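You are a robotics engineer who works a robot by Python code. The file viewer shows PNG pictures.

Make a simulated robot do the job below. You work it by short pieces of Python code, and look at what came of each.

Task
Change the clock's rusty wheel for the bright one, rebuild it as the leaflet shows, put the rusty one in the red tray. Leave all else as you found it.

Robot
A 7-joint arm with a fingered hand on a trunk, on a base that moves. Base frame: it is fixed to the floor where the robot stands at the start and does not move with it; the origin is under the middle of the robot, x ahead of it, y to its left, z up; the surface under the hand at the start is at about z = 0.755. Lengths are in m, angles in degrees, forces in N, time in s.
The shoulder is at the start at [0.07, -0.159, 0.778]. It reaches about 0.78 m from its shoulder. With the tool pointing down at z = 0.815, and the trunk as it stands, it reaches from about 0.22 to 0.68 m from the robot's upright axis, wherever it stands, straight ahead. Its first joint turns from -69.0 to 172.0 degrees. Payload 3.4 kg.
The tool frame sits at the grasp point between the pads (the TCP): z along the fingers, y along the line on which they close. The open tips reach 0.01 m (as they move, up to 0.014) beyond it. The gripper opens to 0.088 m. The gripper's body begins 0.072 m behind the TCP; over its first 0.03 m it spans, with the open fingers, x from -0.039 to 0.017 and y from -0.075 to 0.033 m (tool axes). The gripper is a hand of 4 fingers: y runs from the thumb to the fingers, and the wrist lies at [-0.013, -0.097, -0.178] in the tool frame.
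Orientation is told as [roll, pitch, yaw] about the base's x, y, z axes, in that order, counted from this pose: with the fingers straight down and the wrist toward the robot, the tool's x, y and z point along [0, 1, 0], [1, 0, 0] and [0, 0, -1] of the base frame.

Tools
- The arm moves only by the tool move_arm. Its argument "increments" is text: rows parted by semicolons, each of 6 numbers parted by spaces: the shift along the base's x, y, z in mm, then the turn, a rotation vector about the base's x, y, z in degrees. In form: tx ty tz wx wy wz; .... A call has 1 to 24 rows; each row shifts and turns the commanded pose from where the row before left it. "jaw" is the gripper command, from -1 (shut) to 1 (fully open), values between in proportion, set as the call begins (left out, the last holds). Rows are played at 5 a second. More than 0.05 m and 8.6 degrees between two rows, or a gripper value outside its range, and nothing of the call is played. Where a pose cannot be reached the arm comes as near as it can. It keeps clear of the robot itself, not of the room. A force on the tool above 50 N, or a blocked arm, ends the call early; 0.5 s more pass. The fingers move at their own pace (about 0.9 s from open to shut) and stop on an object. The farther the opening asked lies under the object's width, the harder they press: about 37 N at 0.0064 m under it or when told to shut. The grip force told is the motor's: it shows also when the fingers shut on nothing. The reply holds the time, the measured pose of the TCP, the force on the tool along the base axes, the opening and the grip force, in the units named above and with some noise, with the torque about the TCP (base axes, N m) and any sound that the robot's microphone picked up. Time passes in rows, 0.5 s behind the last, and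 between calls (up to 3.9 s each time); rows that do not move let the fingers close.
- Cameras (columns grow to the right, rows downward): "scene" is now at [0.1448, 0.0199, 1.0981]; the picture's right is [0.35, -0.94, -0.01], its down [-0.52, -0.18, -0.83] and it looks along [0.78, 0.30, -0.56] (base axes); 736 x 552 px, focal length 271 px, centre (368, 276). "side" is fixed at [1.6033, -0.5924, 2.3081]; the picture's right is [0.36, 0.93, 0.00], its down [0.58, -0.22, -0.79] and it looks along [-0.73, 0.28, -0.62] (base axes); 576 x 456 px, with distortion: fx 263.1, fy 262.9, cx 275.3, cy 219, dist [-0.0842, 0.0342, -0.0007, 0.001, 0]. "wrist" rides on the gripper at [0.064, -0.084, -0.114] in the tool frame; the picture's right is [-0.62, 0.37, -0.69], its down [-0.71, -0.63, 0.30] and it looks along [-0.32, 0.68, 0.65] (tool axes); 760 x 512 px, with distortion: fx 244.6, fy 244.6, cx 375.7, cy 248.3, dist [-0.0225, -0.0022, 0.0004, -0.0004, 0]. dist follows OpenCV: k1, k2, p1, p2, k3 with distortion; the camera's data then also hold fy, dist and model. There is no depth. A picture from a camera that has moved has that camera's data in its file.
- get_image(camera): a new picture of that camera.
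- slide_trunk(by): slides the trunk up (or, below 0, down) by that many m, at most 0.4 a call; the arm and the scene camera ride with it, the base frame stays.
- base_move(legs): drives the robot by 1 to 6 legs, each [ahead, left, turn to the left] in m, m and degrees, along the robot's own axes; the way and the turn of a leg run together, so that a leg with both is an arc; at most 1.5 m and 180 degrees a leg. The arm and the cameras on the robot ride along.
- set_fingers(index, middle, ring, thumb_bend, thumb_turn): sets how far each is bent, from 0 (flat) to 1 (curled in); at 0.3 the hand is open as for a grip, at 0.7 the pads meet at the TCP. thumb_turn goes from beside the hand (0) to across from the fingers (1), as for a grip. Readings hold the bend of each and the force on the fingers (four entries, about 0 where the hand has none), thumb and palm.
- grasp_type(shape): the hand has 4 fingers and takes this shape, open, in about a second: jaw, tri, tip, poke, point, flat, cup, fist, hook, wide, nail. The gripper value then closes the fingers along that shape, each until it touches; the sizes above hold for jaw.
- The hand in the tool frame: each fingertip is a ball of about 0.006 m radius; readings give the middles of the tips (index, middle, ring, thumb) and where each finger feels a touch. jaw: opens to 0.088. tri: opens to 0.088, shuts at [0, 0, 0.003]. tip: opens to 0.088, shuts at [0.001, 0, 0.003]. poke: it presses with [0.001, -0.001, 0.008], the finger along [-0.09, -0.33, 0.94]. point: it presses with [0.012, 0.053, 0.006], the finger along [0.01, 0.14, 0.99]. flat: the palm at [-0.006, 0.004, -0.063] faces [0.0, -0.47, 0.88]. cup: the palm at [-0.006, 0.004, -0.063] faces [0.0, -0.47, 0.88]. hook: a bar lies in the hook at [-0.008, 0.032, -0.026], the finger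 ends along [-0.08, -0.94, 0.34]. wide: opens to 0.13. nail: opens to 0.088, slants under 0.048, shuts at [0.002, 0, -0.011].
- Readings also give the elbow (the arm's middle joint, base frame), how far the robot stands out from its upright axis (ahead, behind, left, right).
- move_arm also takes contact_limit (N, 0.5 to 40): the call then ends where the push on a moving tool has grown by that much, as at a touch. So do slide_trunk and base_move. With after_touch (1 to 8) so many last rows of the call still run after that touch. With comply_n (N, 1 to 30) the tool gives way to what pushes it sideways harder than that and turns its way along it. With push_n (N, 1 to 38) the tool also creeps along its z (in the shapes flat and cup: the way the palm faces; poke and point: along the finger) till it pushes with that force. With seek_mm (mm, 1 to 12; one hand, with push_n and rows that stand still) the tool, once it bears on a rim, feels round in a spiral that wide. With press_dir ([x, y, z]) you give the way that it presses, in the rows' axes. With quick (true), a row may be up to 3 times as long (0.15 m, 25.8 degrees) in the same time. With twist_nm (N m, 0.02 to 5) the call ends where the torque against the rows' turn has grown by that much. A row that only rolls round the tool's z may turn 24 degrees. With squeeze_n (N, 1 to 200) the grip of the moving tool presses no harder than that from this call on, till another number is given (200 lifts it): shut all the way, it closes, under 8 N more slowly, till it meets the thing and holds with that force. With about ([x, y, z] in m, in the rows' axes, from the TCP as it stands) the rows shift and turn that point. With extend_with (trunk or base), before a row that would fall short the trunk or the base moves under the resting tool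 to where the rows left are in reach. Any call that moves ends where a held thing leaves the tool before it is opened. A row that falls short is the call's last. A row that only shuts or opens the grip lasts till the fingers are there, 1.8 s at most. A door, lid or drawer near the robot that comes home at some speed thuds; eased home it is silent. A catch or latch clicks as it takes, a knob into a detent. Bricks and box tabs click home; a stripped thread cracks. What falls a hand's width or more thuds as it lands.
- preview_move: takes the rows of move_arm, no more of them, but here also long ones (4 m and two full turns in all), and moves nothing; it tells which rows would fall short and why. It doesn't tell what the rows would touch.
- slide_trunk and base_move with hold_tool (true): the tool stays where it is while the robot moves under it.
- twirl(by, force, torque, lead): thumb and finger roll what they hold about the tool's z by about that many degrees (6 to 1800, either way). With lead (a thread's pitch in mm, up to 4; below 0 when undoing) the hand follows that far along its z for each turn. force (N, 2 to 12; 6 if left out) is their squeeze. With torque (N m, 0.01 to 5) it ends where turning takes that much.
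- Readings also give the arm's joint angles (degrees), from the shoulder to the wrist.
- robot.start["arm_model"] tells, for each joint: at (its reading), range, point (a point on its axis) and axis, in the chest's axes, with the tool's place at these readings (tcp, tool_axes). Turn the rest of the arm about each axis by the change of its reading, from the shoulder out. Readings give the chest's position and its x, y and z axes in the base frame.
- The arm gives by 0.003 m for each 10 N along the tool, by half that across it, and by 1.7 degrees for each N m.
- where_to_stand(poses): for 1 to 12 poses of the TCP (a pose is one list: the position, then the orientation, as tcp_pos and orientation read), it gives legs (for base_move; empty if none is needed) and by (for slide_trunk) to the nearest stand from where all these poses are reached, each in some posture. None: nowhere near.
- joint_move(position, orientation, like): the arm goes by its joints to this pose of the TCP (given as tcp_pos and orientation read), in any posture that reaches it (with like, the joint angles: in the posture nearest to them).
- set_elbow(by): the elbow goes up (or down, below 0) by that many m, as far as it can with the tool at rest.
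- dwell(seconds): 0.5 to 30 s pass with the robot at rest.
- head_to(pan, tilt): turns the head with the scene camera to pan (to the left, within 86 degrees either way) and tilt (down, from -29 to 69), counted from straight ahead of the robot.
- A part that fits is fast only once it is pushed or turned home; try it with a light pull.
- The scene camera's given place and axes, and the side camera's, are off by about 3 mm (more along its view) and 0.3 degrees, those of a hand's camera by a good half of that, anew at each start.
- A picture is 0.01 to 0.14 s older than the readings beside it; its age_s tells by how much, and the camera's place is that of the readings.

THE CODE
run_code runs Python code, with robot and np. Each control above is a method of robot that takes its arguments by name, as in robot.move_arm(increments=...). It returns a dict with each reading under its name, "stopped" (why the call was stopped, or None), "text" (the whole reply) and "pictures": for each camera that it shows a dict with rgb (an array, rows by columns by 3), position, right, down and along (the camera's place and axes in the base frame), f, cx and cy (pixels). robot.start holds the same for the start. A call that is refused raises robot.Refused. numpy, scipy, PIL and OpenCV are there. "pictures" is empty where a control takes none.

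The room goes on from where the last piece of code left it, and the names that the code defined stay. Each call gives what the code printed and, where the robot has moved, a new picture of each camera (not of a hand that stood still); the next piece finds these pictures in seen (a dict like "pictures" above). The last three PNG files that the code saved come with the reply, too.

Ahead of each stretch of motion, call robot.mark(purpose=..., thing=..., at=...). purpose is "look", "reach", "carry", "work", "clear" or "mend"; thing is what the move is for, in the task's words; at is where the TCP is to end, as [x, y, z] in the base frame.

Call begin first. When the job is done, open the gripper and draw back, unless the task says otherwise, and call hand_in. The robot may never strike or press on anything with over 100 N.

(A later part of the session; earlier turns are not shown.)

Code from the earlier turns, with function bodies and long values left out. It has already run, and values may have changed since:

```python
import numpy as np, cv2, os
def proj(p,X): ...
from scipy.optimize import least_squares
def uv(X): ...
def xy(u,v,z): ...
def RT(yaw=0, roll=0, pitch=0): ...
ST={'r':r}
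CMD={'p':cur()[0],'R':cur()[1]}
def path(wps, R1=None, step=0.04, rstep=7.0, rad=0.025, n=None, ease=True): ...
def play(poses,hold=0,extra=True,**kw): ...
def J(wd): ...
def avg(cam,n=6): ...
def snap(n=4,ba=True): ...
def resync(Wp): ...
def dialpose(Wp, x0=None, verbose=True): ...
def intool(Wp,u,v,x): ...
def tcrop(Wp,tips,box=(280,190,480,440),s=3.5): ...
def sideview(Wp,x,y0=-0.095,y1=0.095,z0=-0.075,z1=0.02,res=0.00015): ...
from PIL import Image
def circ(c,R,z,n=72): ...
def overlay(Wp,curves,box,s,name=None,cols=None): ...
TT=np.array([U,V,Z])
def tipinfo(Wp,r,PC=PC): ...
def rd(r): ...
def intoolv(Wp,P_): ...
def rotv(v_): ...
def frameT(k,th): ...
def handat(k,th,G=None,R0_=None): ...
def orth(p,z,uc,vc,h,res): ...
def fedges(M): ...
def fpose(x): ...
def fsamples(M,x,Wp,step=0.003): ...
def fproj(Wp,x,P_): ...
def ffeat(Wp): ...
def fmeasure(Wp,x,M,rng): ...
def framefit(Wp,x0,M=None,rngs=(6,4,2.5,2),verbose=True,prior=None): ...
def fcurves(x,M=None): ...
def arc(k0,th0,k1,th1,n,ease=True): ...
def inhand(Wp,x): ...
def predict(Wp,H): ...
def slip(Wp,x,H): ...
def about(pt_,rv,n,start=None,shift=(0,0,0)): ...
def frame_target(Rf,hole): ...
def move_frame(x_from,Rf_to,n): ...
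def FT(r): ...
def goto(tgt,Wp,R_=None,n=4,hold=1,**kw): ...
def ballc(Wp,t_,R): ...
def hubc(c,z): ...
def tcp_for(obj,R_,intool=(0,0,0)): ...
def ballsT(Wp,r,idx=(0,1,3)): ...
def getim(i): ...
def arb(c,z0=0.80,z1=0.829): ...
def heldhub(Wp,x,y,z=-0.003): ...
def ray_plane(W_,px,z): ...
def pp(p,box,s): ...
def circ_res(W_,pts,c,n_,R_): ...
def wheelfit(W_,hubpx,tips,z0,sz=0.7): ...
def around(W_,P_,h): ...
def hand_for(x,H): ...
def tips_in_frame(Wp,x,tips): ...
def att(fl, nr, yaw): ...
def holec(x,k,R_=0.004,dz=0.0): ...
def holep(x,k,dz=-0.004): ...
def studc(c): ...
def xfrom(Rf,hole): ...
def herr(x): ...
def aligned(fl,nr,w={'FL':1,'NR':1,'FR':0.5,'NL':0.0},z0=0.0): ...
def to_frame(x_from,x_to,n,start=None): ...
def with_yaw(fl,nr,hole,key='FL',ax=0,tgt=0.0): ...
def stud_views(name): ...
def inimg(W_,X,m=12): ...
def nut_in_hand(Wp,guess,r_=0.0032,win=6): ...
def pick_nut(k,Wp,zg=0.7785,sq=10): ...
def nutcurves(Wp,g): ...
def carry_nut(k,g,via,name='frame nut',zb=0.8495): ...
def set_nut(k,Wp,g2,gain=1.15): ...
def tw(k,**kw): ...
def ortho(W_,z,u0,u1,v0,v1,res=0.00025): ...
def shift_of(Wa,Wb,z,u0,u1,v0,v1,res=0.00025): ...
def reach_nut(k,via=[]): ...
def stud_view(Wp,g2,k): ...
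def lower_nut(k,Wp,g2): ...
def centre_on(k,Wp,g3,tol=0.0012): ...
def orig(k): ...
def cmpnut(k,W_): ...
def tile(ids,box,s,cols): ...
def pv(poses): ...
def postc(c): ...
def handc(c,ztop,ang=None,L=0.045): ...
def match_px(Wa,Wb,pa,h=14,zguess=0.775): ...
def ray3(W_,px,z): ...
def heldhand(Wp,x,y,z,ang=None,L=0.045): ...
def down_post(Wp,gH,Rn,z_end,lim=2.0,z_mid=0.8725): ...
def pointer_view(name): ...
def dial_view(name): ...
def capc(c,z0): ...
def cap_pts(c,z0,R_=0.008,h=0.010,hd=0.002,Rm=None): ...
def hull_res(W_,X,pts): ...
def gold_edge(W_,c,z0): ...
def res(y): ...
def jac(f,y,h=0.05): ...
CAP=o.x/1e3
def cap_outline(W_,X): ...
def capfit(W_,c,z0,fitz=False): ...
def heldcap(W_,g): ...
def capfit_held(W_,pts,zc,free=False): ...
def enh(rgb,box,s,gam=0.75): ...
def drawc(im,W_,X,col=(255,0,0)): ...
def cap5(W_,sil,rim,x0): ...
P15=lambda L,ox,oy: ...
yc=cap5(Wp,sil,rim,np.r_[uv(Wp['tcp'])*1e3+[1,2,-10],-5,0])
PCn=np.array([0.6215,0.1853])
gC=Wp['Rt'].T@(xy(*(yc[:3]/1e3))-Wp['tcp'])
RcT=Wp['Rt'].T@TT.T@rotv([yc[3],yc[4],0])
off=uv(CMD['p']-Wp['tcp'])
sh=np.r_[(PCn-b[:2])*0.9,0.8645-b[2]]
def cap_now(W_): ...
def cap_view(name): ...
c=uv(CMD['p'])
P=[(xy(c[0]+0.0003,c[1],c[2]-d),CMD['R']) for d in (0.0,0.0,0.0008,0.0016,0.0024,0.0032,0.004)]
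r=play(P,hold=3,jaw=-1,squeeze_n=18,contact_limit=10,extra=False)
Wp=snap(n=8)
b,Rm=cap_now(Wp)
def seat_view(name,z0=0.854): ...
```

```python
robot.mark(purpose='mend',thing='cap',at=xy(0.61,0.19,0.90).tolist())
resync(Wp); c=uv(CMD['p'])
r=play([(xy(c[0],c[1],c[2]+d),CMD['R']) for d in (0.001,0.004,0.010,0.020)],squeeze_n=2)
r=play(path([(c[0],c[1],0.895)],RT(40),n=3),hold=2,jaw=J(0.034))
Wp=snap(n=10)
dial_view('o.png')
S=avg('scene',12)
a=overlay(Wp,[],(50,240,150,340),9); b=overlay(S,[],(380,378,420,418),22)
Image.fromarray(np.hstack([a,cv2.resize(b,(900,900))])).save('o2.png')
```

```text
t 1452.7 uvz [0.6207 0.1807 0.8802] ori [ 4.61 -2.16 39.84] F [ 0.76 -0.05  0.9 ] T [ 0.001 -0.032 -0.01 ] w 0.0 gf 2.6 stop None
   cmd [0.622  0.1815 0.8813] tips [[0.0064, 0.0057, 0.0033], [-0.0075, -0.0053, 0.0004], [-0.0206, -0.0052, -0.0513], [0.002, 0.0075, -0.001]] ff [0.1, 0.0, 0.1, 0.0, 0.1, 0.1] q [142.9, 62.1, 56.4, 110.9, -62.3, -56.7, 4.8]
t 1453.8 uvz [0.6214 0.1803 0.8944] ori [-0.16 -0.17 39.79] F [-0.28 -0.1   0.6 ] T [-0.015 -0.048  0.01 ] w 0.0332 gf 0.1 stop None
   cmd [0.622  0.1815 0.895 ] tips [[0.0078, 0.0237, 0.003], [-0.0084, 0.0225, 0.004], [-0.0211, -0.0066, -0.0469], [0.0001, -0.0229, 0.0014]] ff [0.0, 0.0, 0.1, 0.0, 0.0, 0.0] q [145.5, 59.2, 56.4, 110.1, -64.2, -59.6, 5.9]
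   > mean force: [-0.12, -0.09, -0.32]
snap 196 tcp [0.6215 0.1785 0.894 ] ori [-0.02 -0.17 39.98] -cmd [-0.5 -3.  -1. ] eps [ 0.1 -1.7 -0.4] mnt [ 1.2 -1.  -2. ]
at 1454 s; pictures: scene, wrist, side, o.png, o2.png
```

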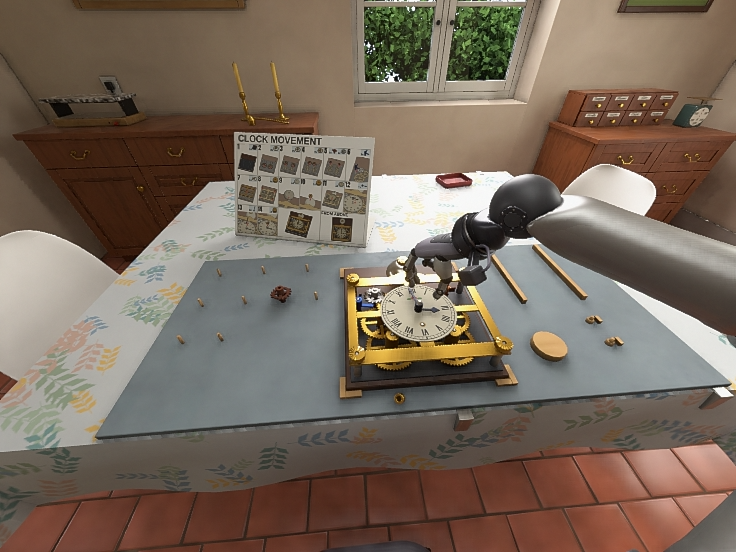

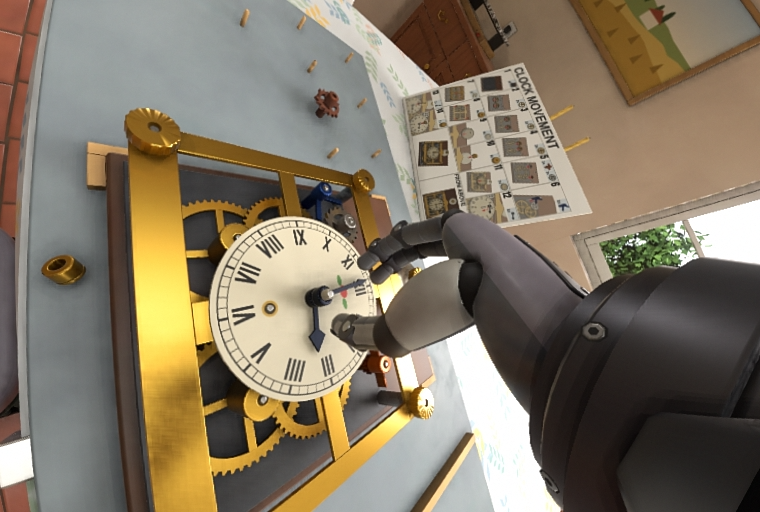

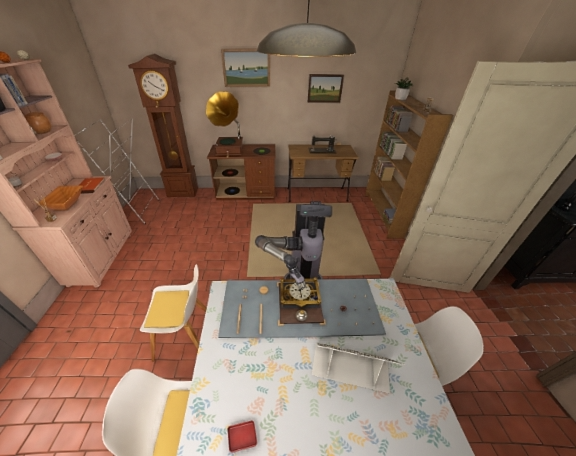

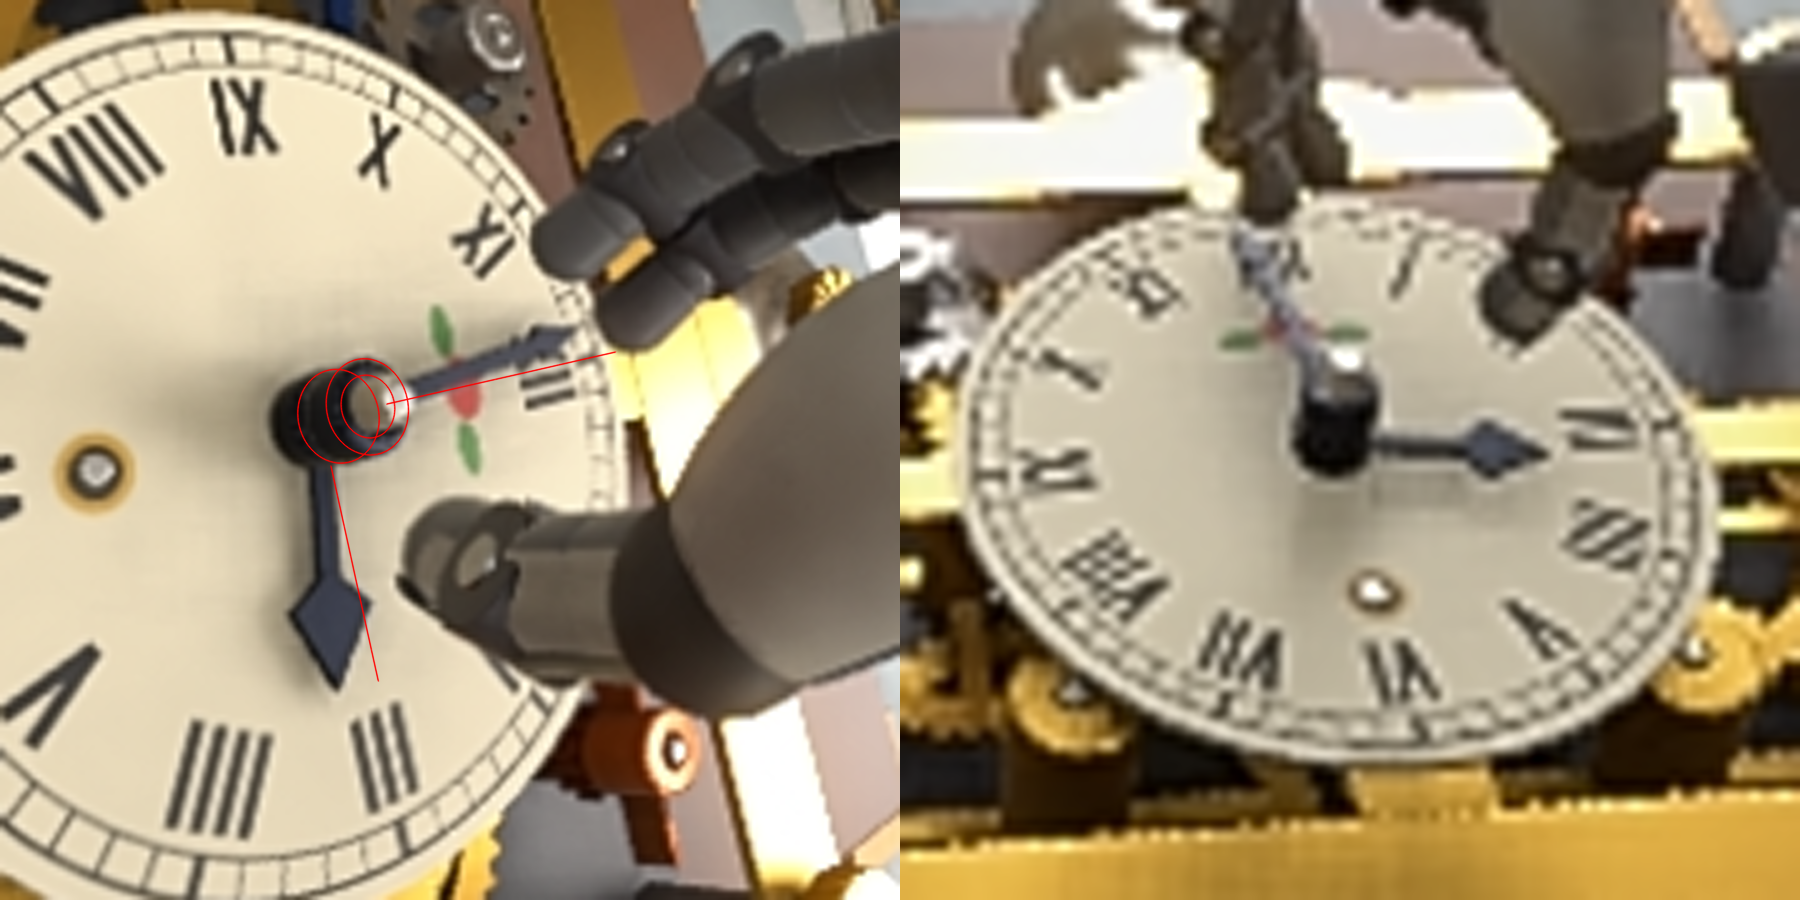

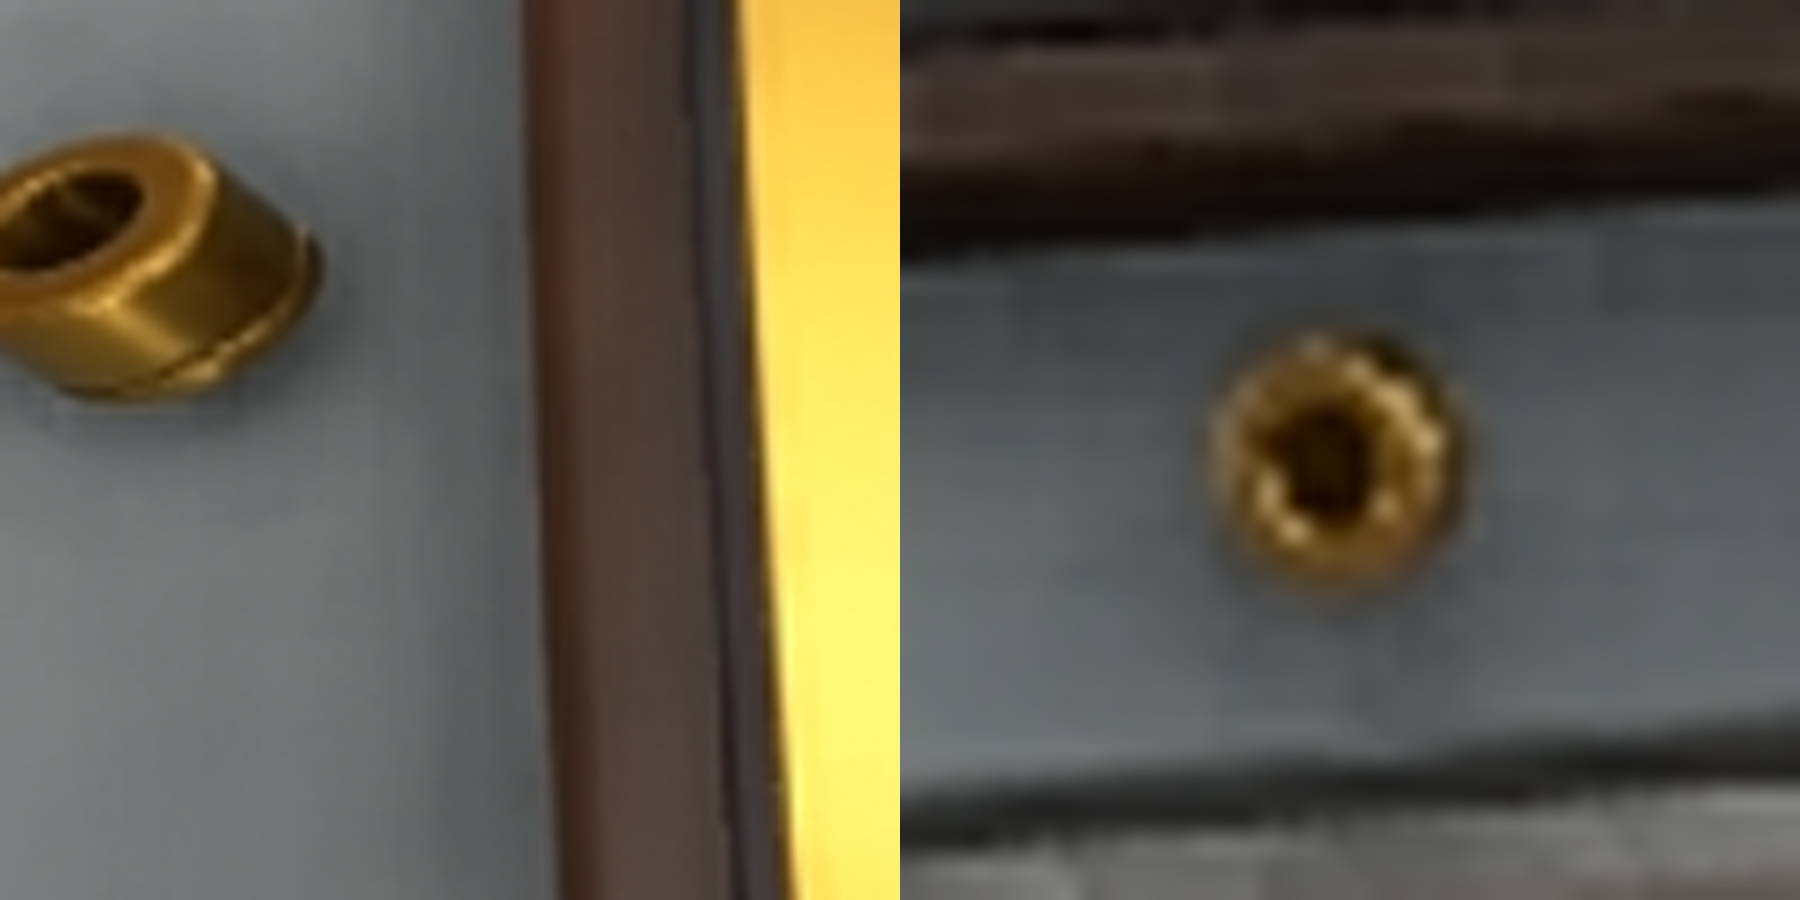

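```python
W195=getim(195); W196=avg('wrist',16)
for k in ('position','right','down','along','tcp','Rt'): W196[k]=Wp[k]
def enh(rgb,box,s,gam=0.75):
    x0,y0,x1,y1=box; im=cv2.resize(rgb[y0:y1,x0:x1].astype(np.float32),None,fx=s,fy=s,interpolation=cv2.INTER_CUBIC)
    return (255*np.clip(im/255,0,1)**gam).astype(np.uint8)
b1=(32,246,92,306); b2=(34,240,94,300)
Image.fromarray(np.hstack([enh(W195['rgb'],b1,15),enh(W196['rgb'],b2,15)])).save('o.png')
print(uv(ray3(Wp,(63,270),0.774)),uv(ray3(W195,(61,277),0.774)))
print('mat edge',[uv(ray3(Wp,p,0.7677)) for p in ((29,270),(33,120),(33,400))])
print('base edge',[uv(ray3(Wp,p,0.786)) for p in ((108,250),(112,350))])
print(ST['r']['text'])
```

```text
[0.4884 0.2367 0.774 ] [0.4886 0.2367 0.774 ]
mat edge [array([0.4735, 0.2396, 0.7677]), array([0.4707, 0.3479, 0.7677]), array([0.4749, 0.164 , 0.7677])]
base edge [array([0.5094, 0.2454, 0.786 ]), array([0.5094, 0.1816, 0.786 ])]
clock: 1453.8
tcp_pos: [0.6451, -0.0411, 0.8943]
orientation: [-0.1, -0.1, 20.1]
wrist_force: [-0.3, 0.0, 0.6]
mean force: [-0.12, -0.09, -0.32]
wrist_torque: [-0.03, -0.04, 0.01]
grip_width: 0.0332
grip_force: 0.1
shape: tri
bend: [0.55, 0.54, 0.95, 0.55, 1.0]
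finger forces: [0.0, 0.0, 0.1, 0.0, 0.0, 0.0]
fingertips: [[0.0078, 0.0237, 0.003], [-0.0084, 0.0225, 0.004], [-0.0211, -0.0066, -0.0469], [0.0001, -0.0229, 0.0014]]
joint angles: [145.5, 59.2, 56.4, 110.1, -64.2, -59.6, 5.9]
elbow: [0.2891, -0.1862, 1.0287]
joints allow a turn about the tool's z of: [200.0, -120.0]
trunk travel left (down, up): [-0.522, 0.318]
robot x, y, heading: [0.246, 0.2357, -19.2]
stands out: [0.517, 0.235, 0.259, 0.462]
chest position: [0.2474, 0.2351, 0.9]
chest axes: [[0.9442, -0.3294, -0.0003], [0.3294, 0.9442, 0.0014], [-0.0001, -0.0015, 1.0]]
head pan, tilt: [-4.9, 40.0]
at 1454 s; pictures: o.png
```

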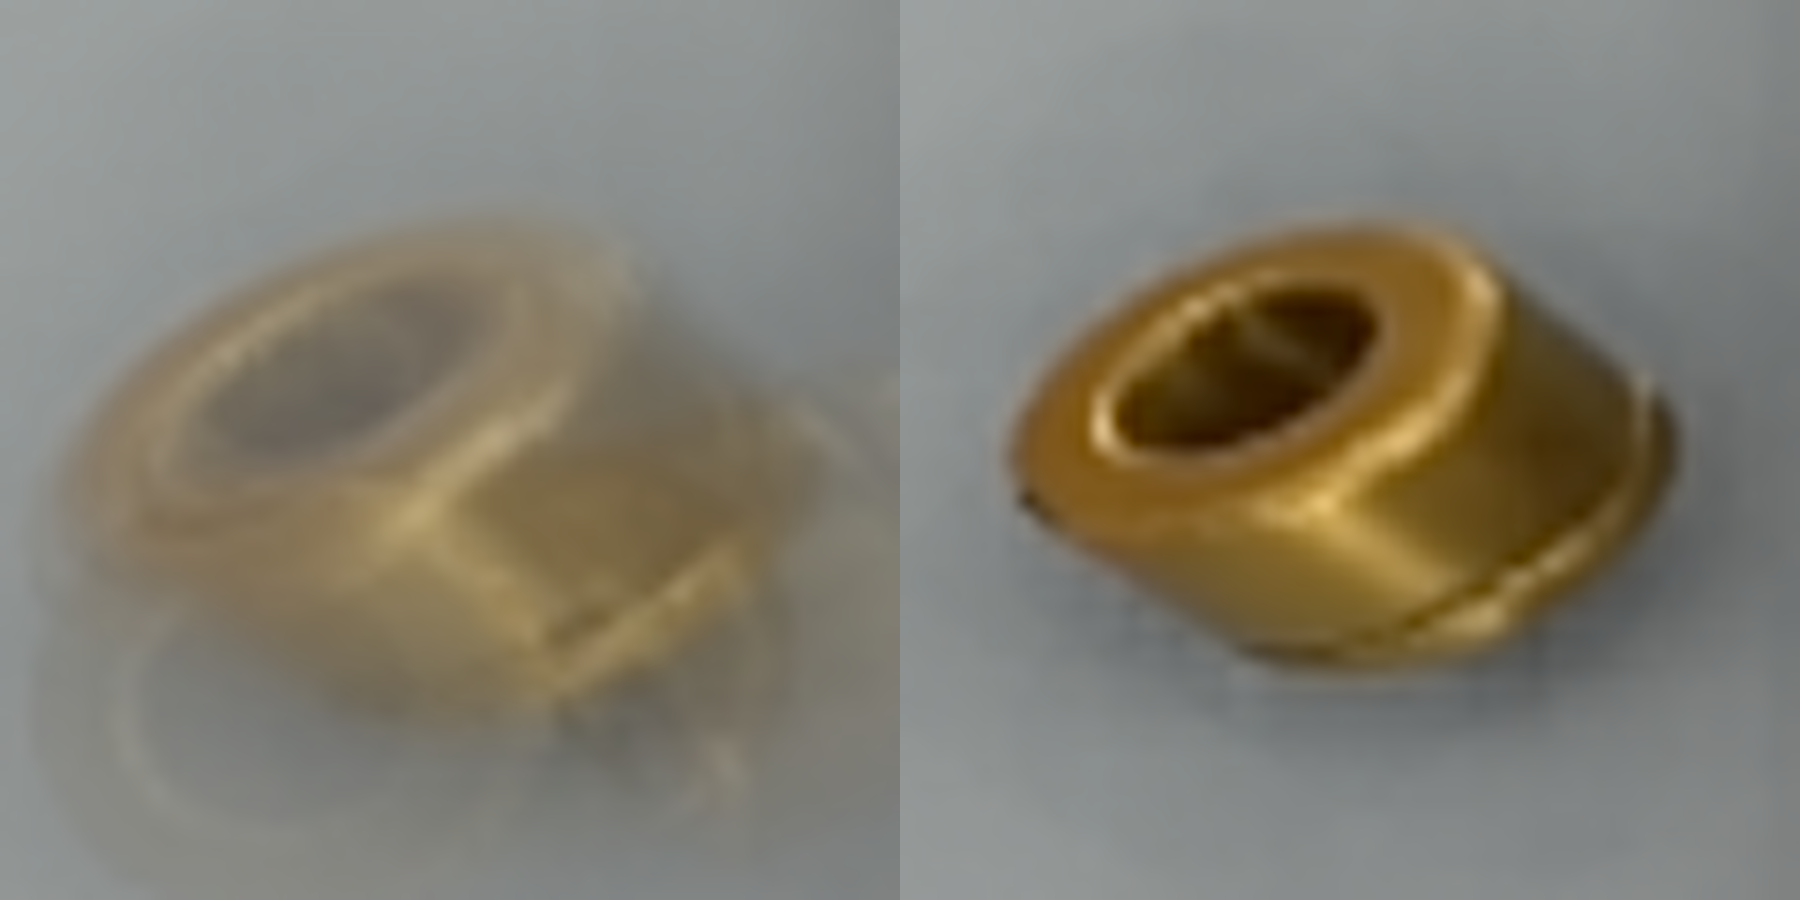

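```python
import inspect
Wp=snap(16); resync(Wp)
S=avg('scene',16)
Image.fromarray(Wp['rgb']).save('w.png')
Image.fromarray(cv2.resize(S['rgb'],None,fx=2,fy=2,interpolation=cv2.INTER_CUBIC)).save('s.png')
bw=around(Wp,(0.4884,0.2367,0.774),24); q=proj(S,xy(0.4884,0.2367,0.774))[0]; print(q,bw)
bs=(int(q[0])-24,int(q[1])-24,int(q[0])+24,int(q[1])+24)
Image.fromarray(np.hstack([enh(Wp['rgb'],bw,18),enh(S['rgb'],bs,18)])).save('z.png')
print(uv(np.array(Wp['position'])),uv(np.array(S['position'])))
```

```text
snap 197 tcp [0.6214 0.1786 0.8941] ori [-0.02 -0.16 39.97] -cmd [-0.5 -3.  -0.9] eps [ 0.1 -1.7 -0.4] mnt [ 1.2 -1.  -2. ]
[397.8843 401.5256] (39, 246, 87, 294)
[0.5141 0.1744 1.0099] [0.2878 0.2996 1.2097]
at 1454 s; pictures: w.png, s.png, z.png
```

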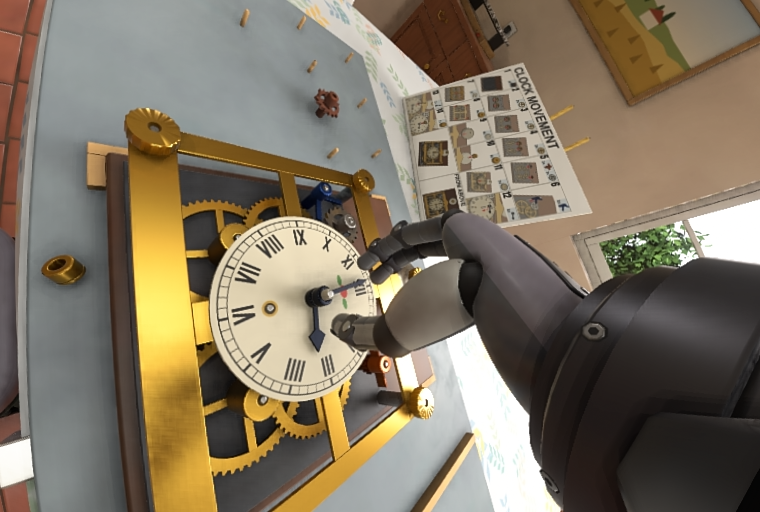

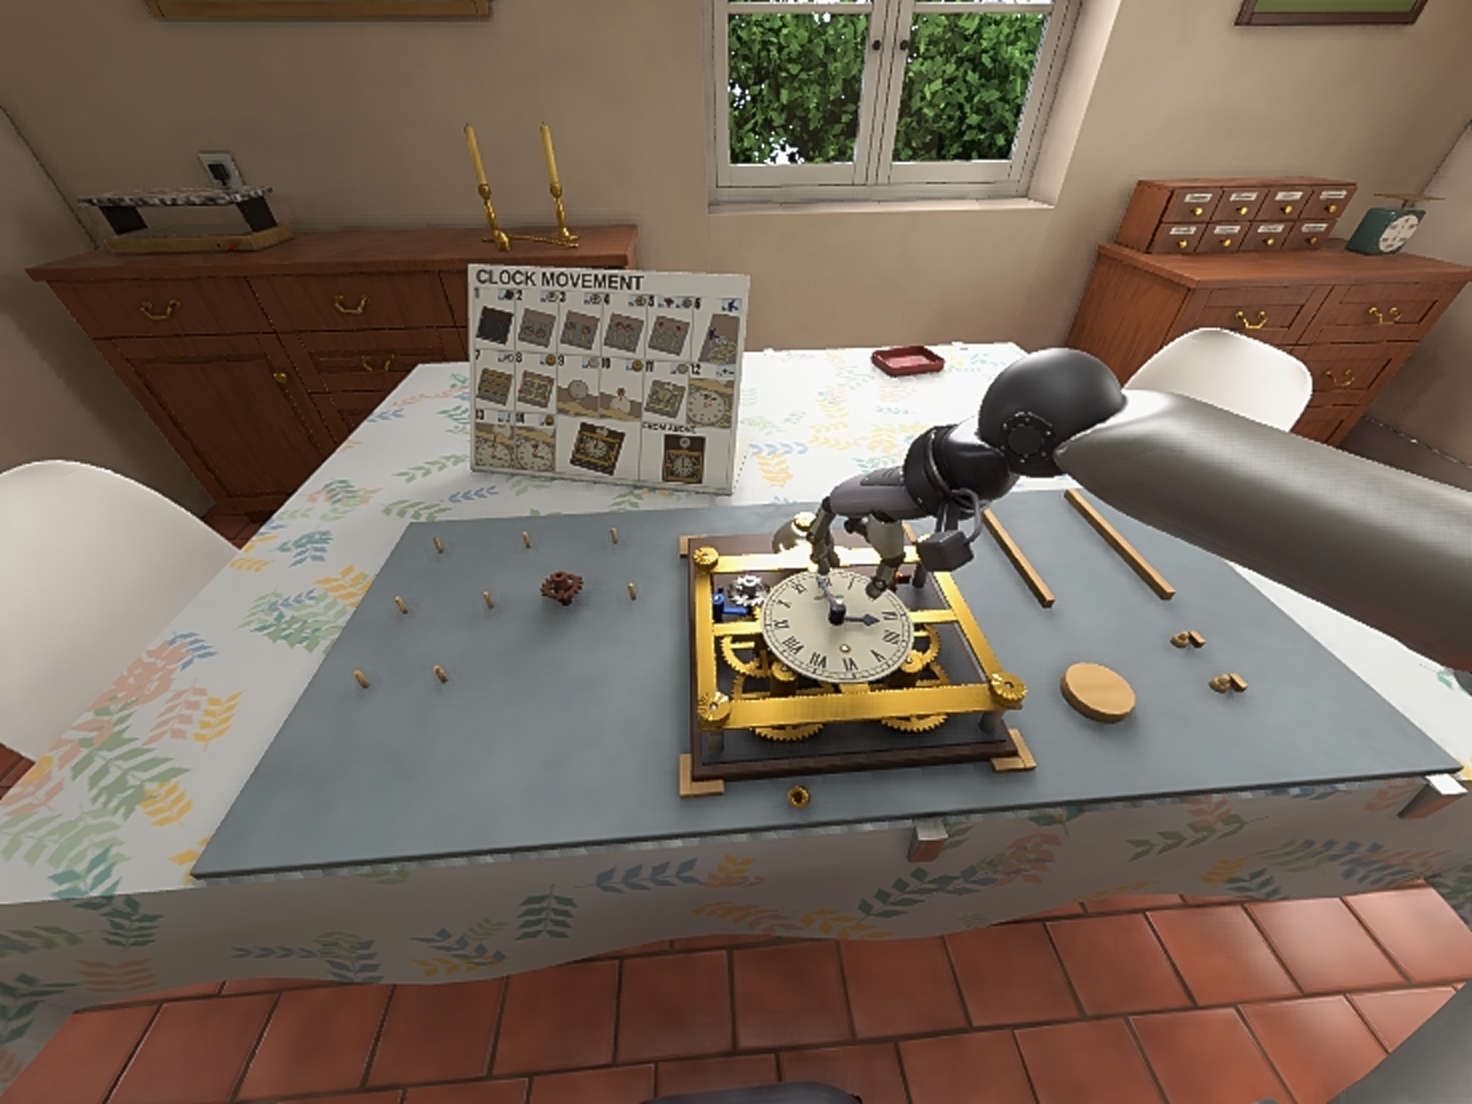

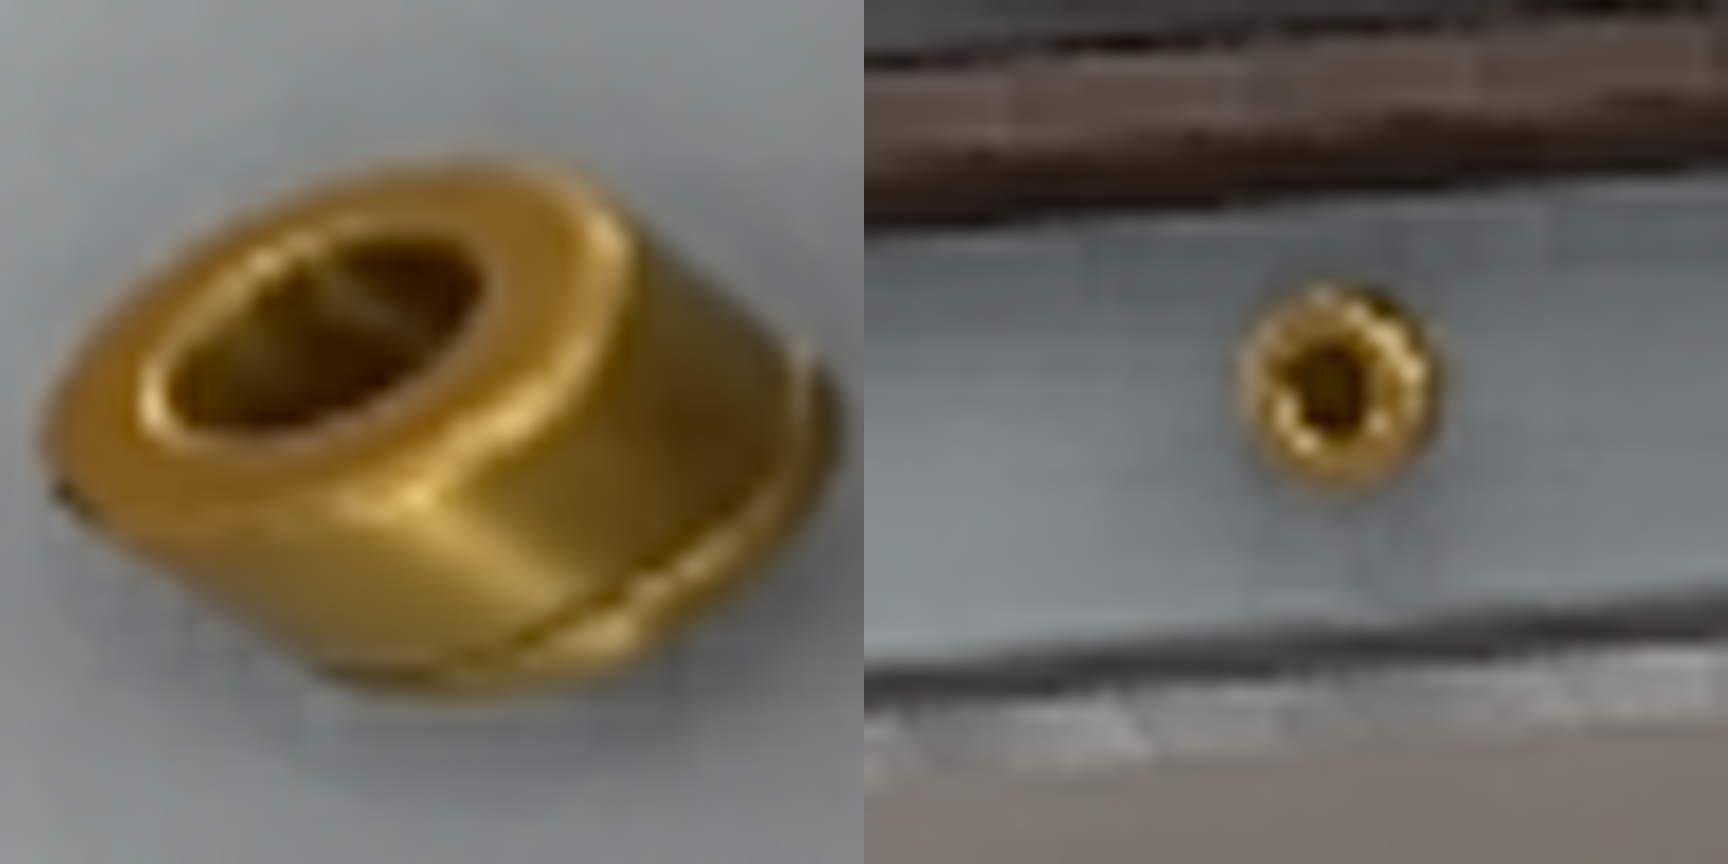

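```python
W197=Wp
r=robot.dwell(seconds=1.0); print(r['clock'])
W2=avg('wrist',12)
print(np.abs(W2['rgb'][246:294,39:87].astype(int)-W197['rgb'][246:294,39:87]).mean())
bw=(39,246,87,294)
sil=pp([(38,445),(60,375),(130,300),(230,225),(340,175),(460,153),(560,165),(620,215),(720,290),(800,345),(838,400),(838,470),(780,570),(680,650),(560,700),(450,712),(340,690),(260,635),(150,555),(65,500)],bw,18)
bore=pp([(168,395),(200,335),(280,275),(370,238),(450,232),(487,275),(465,335),(390,395),(300,430),(215,432)],bw,18)
bs_=(373,377,421,425)
silS=pp([(1336-864,280),(1410-864,305),(1446-864,385),(1415-864,470),(1340-864,497),(1268-864,465),(1237-864,380),(1265-864,305)],bs_,18)
boreS=pp([(1335-864,388)],bs_,18)
aa=np.linspace(0,2*np.pi,180)
def capR(ax):
    # rotation taking local +z (mouth->dome) to -ax (ax: dome->mouth)
    z=-np.array(ax,float)/np.linalg.norm(ax); x=np.cross([0.3,1,0.1],z); x/=np.linalg.norm(x); return np.c_[x,np.cross(z,x),z]
def axv(t,az): t,az=np.radians([t,az]); return np.array([np.sin(t)*np.cos(az),np.sin(t)*np.sin(az),np.cos(t)])
def capX(m,ax): return cap_pts(m[:2],m[2],*CAP[3:6],Rm=capR(ax))
def ringX(m,ax,rr,h=0): return (np.c_[rr*np.cos(aa),rr*np.sin(aa),np.full(len(aa),h)]@capR(ax).T+m)@TT
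def f(y):
    m=y[:3]/1e3; ax=axv(y[3],y[4]); X=capX(m,ax)
    return np.r_[hull_res(W197,X,sil),hull_res(W197,ringX(m,ax,y[5]/1e3),bore),hull_res(W197,ringX(m,ax,0.008),sil[[0,1,2,3,4,5,6]]),((X@TT.T)[:,2].min()-0.7677)*1e3*2]
o=least_squares(f,[486,238,780,30,160,4.2],jac=lambda y:jac(f,y)); print(np.round(o.x,2),np.round(o.fun,1))
m=o.x[:3]/1e3; ax=axv(*o.x[3:5]); X=capX(m,ax)
print('centre',m-ax*0.00525)
a=overlay(W197,[cap_outline(W197,X),ringX(m,ax,0.008),ringX(m,ax,o.x[5]/1e3),ringX(m,ax,0.008,0.0105)],bw,18)
b=overlay(S,[cap_outline(S,X),ringX(m,ax,o.x[5]/1e3)],bs_,18)
Image.fromarray(np.hstack([a,b])).save('z.png')
Image.fromarray(enh(W2['rgb'],bw,12)).save('w.png')
```

```text
1454.8
5.843894675925926
[486.7  238.7  780.63  39.09 136.64   4.27] [-0.2 -0.  -0.1  0.2  0.3  0.2 -0.1 -0.7 -0.6 -0.2 -0.3  0.4  1.1  1.4  1.3  0.7 -0.  -0.3 -0.6 -0.5  0.5  0.3  0.3  0.4  0.6 -0.3 -0.5 -0.5 -0.5
 -0.5 -0.1  0.  -0.1  0.2  0.4  0.2 -0.1  0.1]
centre [0.4891 0.2364 0.7766]
at 1455 s; pictures: scene, wrist, side, z.png, w.png
```

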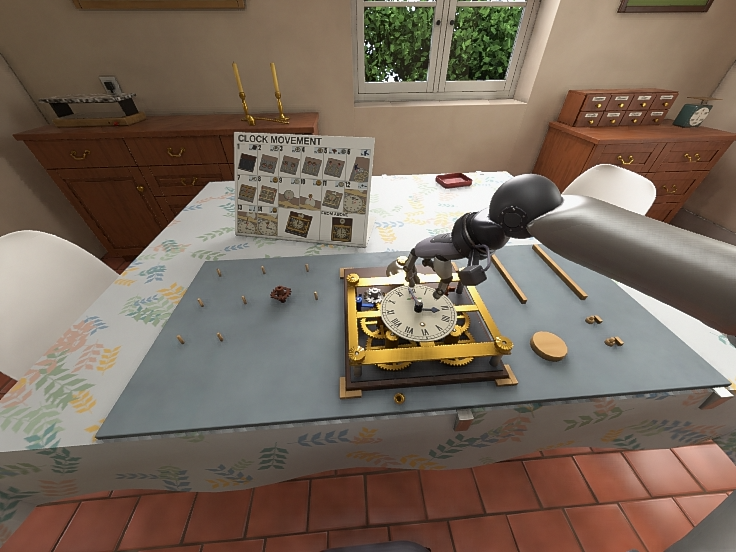

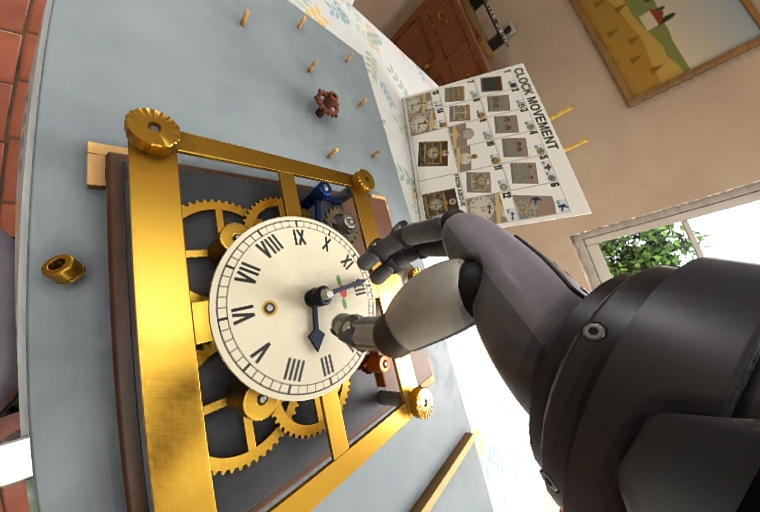

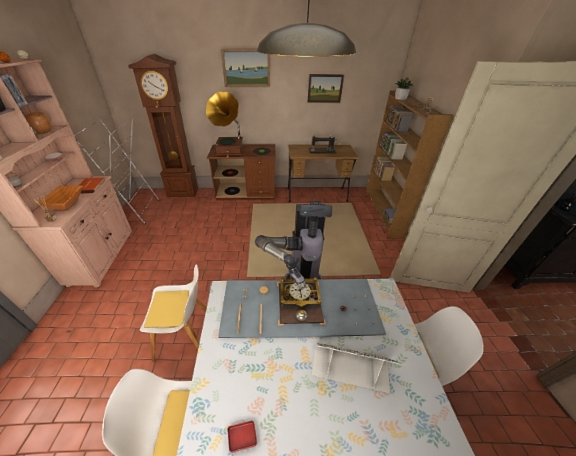

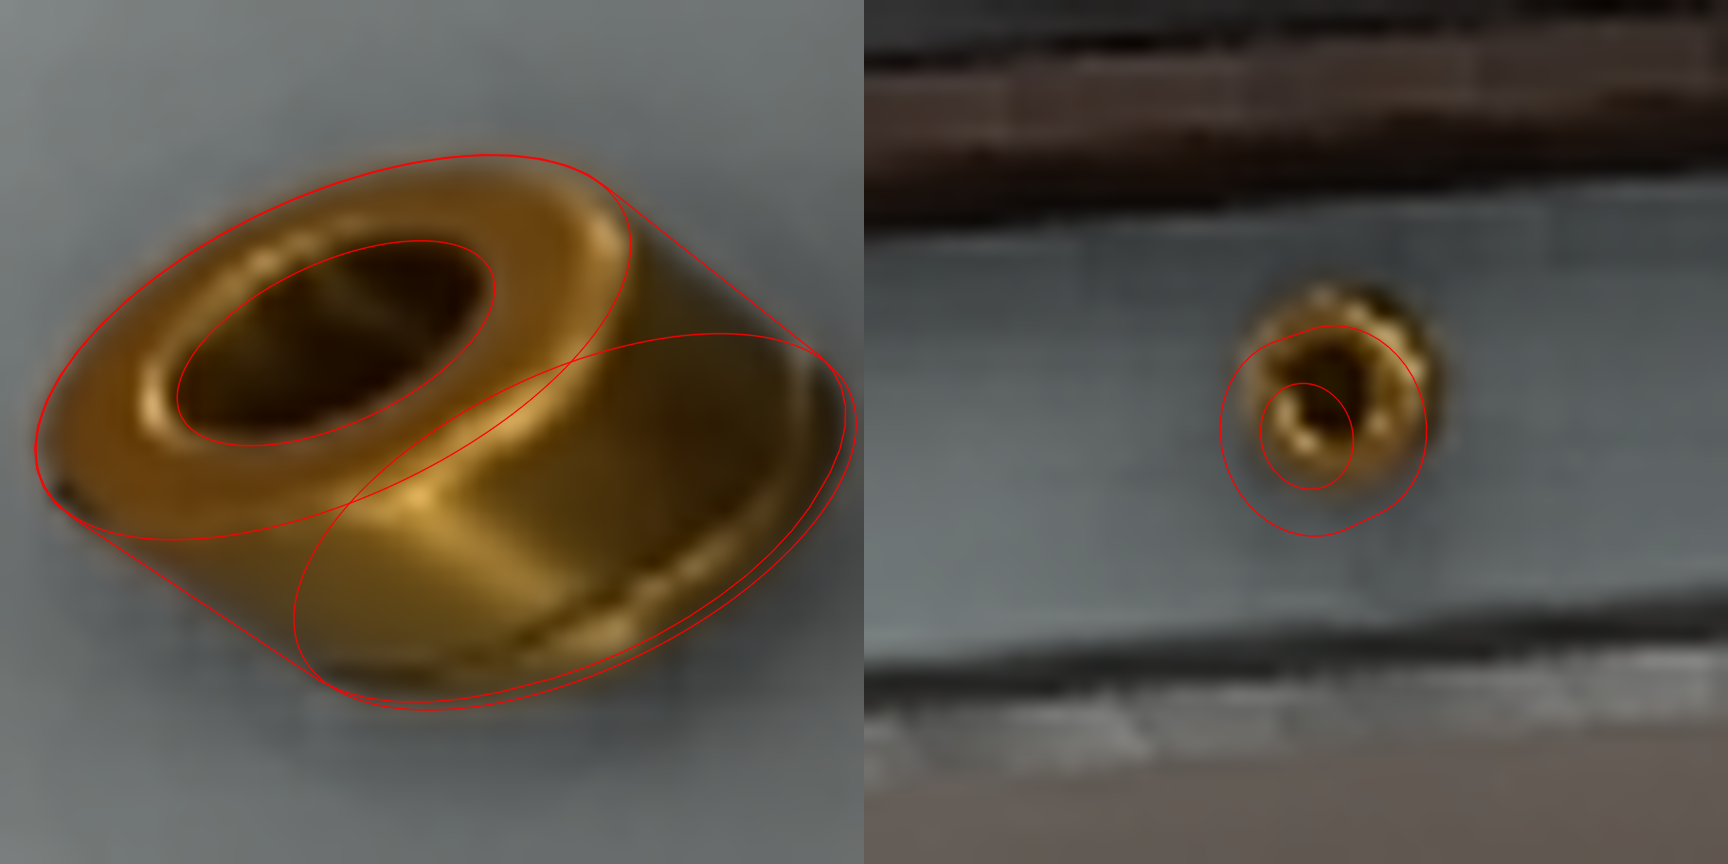

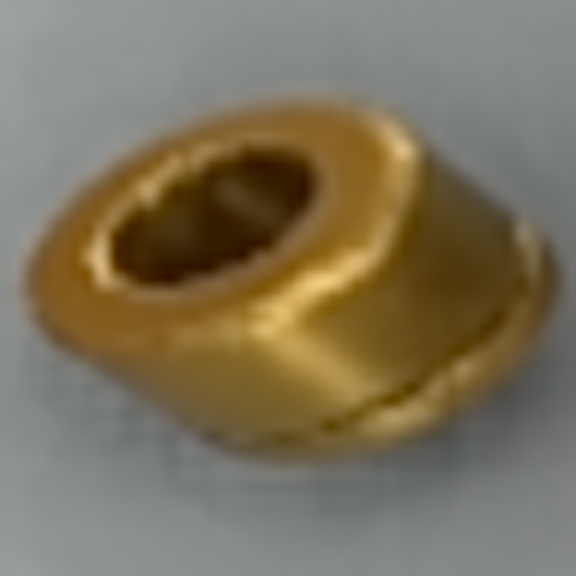

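```python
ims=[]
for d in (0.5,0.6,0.7,5.0,0.5,0.6):
    r=robot.dwell(seconds=d); W2=avg('wrist',4); ims.append(enh(W2['rgb'],(33,240,93,300),8)); print(r['clock'])
Image.fromarray(np.vstack([np.hstack(ims[:3]),np.hstack(ims[3:])])).save('z.png')
```

```text
1455.3
1455.9
1456.6
1461.6
1462.1
1462.7
at 1463 s; pictures: scene, wrist, side, z.png
```

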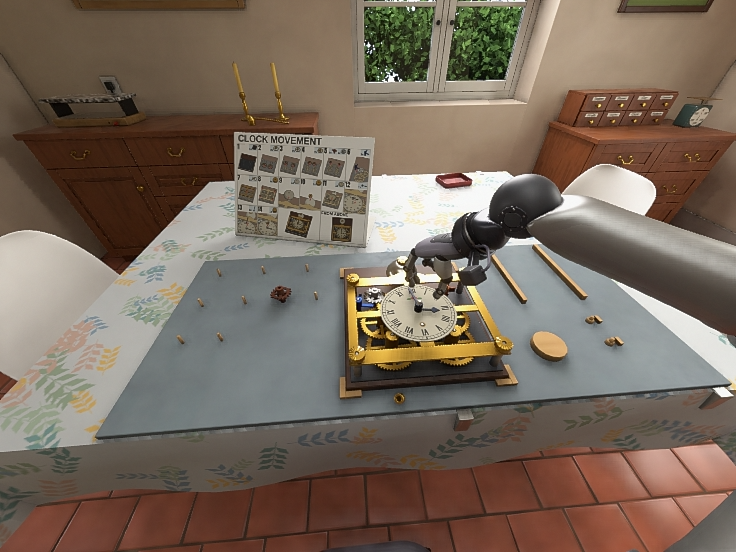

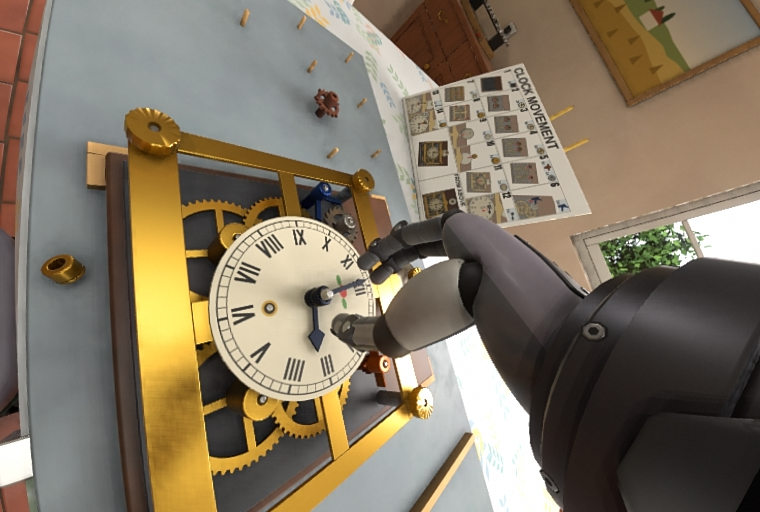

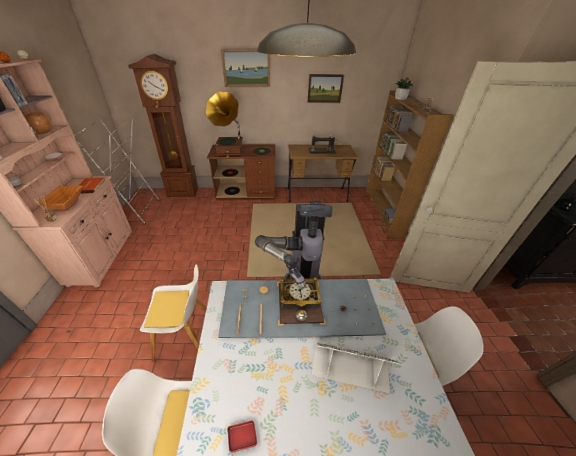

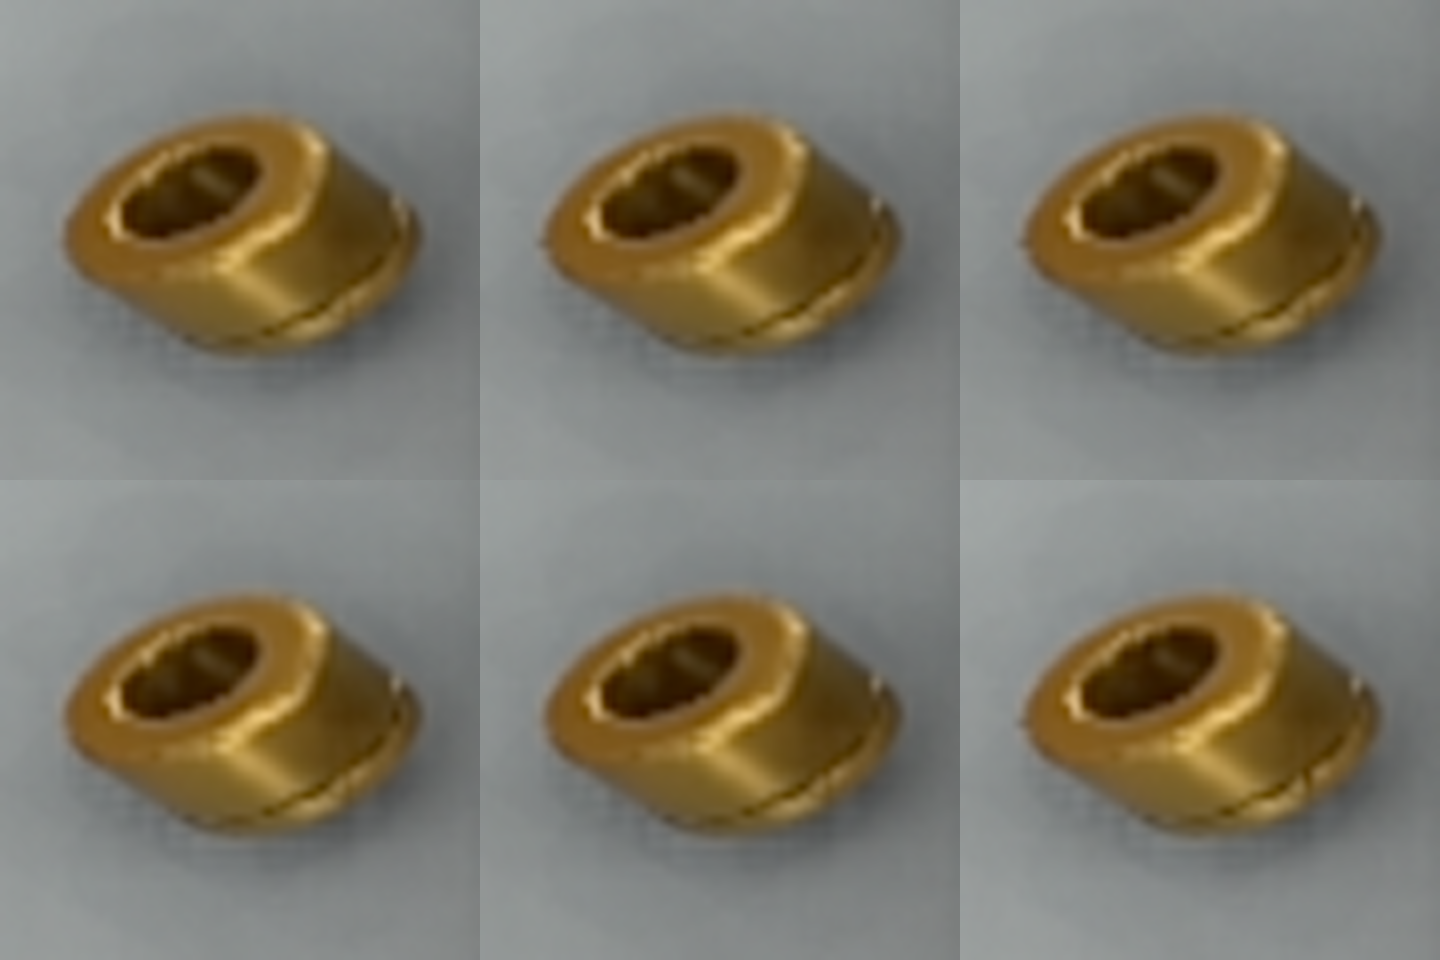

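```python
print(PCn)
Wp=snap(12); resync(Wp)
dial_view('z.png')
print(ST['r']['text'])
print(robot.start['arm_model'])
```

```text
[0.6215 0.1853]
snap 198 tcp [0.6215 0.1785 0.8945] ori [-0.13 -0.16 40.01] -cmd [ 0.  -0.1  0.5] eps [ 0.1 -1.9  0.1] mnt [ 1.2 -1.  -2.1]
clock: 1453.8
tcp_pos: [0.6451, -0.0411, 0.8943]
orientation: [-0.1, -0.1, 20.1]
wrist_force: [-0.3, 0.0, 0.6]
mean force: [-0.12, -0.09, -0.32]
wrist_torque: [-0.03, -0.04, 0.01]
grip_width: 0.0332
grip_force: 0.1
shape: tri
bend: [0.55, 0.54, 0.95, 0.55, 1.0]
finger forces: [0.0, 0.0, 0.1, 0.0, 0.0, 0.0]
fingertips: [[0.0078, 0.0237, 0.003], [-0.0084, 0.0225, 0.004], [-0.0211, -0.0066, -0.0469], [0.0001, -0.0229, 0.0014]]
joint angles: [145.5, 59.2, 56.4, 110.1, -64.2, -59.6, 5.9]
elbow: [0.2891, -0.1862, 1.0287]
joints allow a turn about the tool's z of: [200.0, -120.0]
trunk travel left (down, up): [-0.522, 0.318]
robot x, y, heading: [0.246, 0.2357, -19.2]
stands out: [0.517, 0.235, 0.259, 0.462]
chest position: [0.2474, 0.2351, 0.9]
chest axes: [[0.9442, -0.3294, -0.0003], [0.3294, 0.9442, 0.0014], [-0.0001, -0.0015, 1.0]]
head pan, tilt: [-4.9, 40.0]
{'at': [156.31, -6.21, 17.58, 37.53, -13.02, -82.12, 15.51], 'range': [[-66.0, 170.0], [-23.0, 147.0], [-147.0, 147.0], [2.0, 144.0], [-164.0, 164.0], [-115.0, 115.0], [-172.0, 172.0]], 'point': [[0.0618, -0.0842, 0.0004], [0.0618, -0.1508, 0.001], [0.0946, -0.141, 0.0777], [0.1956, -0.1095, 0.2449], [0.261, -0.0886, 0.3145], [0.4271, -0.0342, 0.4092], [0.461, -0.0351, 0.366]], 'axis': [[-0.0001, -0.9999, 0.0102], [0.9199, -0.0041, -0.3922], [0.3899, 0.1176, 0.9133], [-0.3181, 0.9479, 0.0138], [0.8357, 0.2735, 0.4763], [0.2091, -0.9603, 0.1846], [0.6176, -0.0167, -0.7863]], 'slides': [False, False, False, False, False, False, False], 'tcp': [0.5275, -0.0253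, 0.2331], 'tool_axes': [[0.0012, 0.9998, -0.0203], [0.9998, -0.0008, 0.02], [0.02, -0.0203, -0.9996]]}
at 1463 s; pictures: z.png
```

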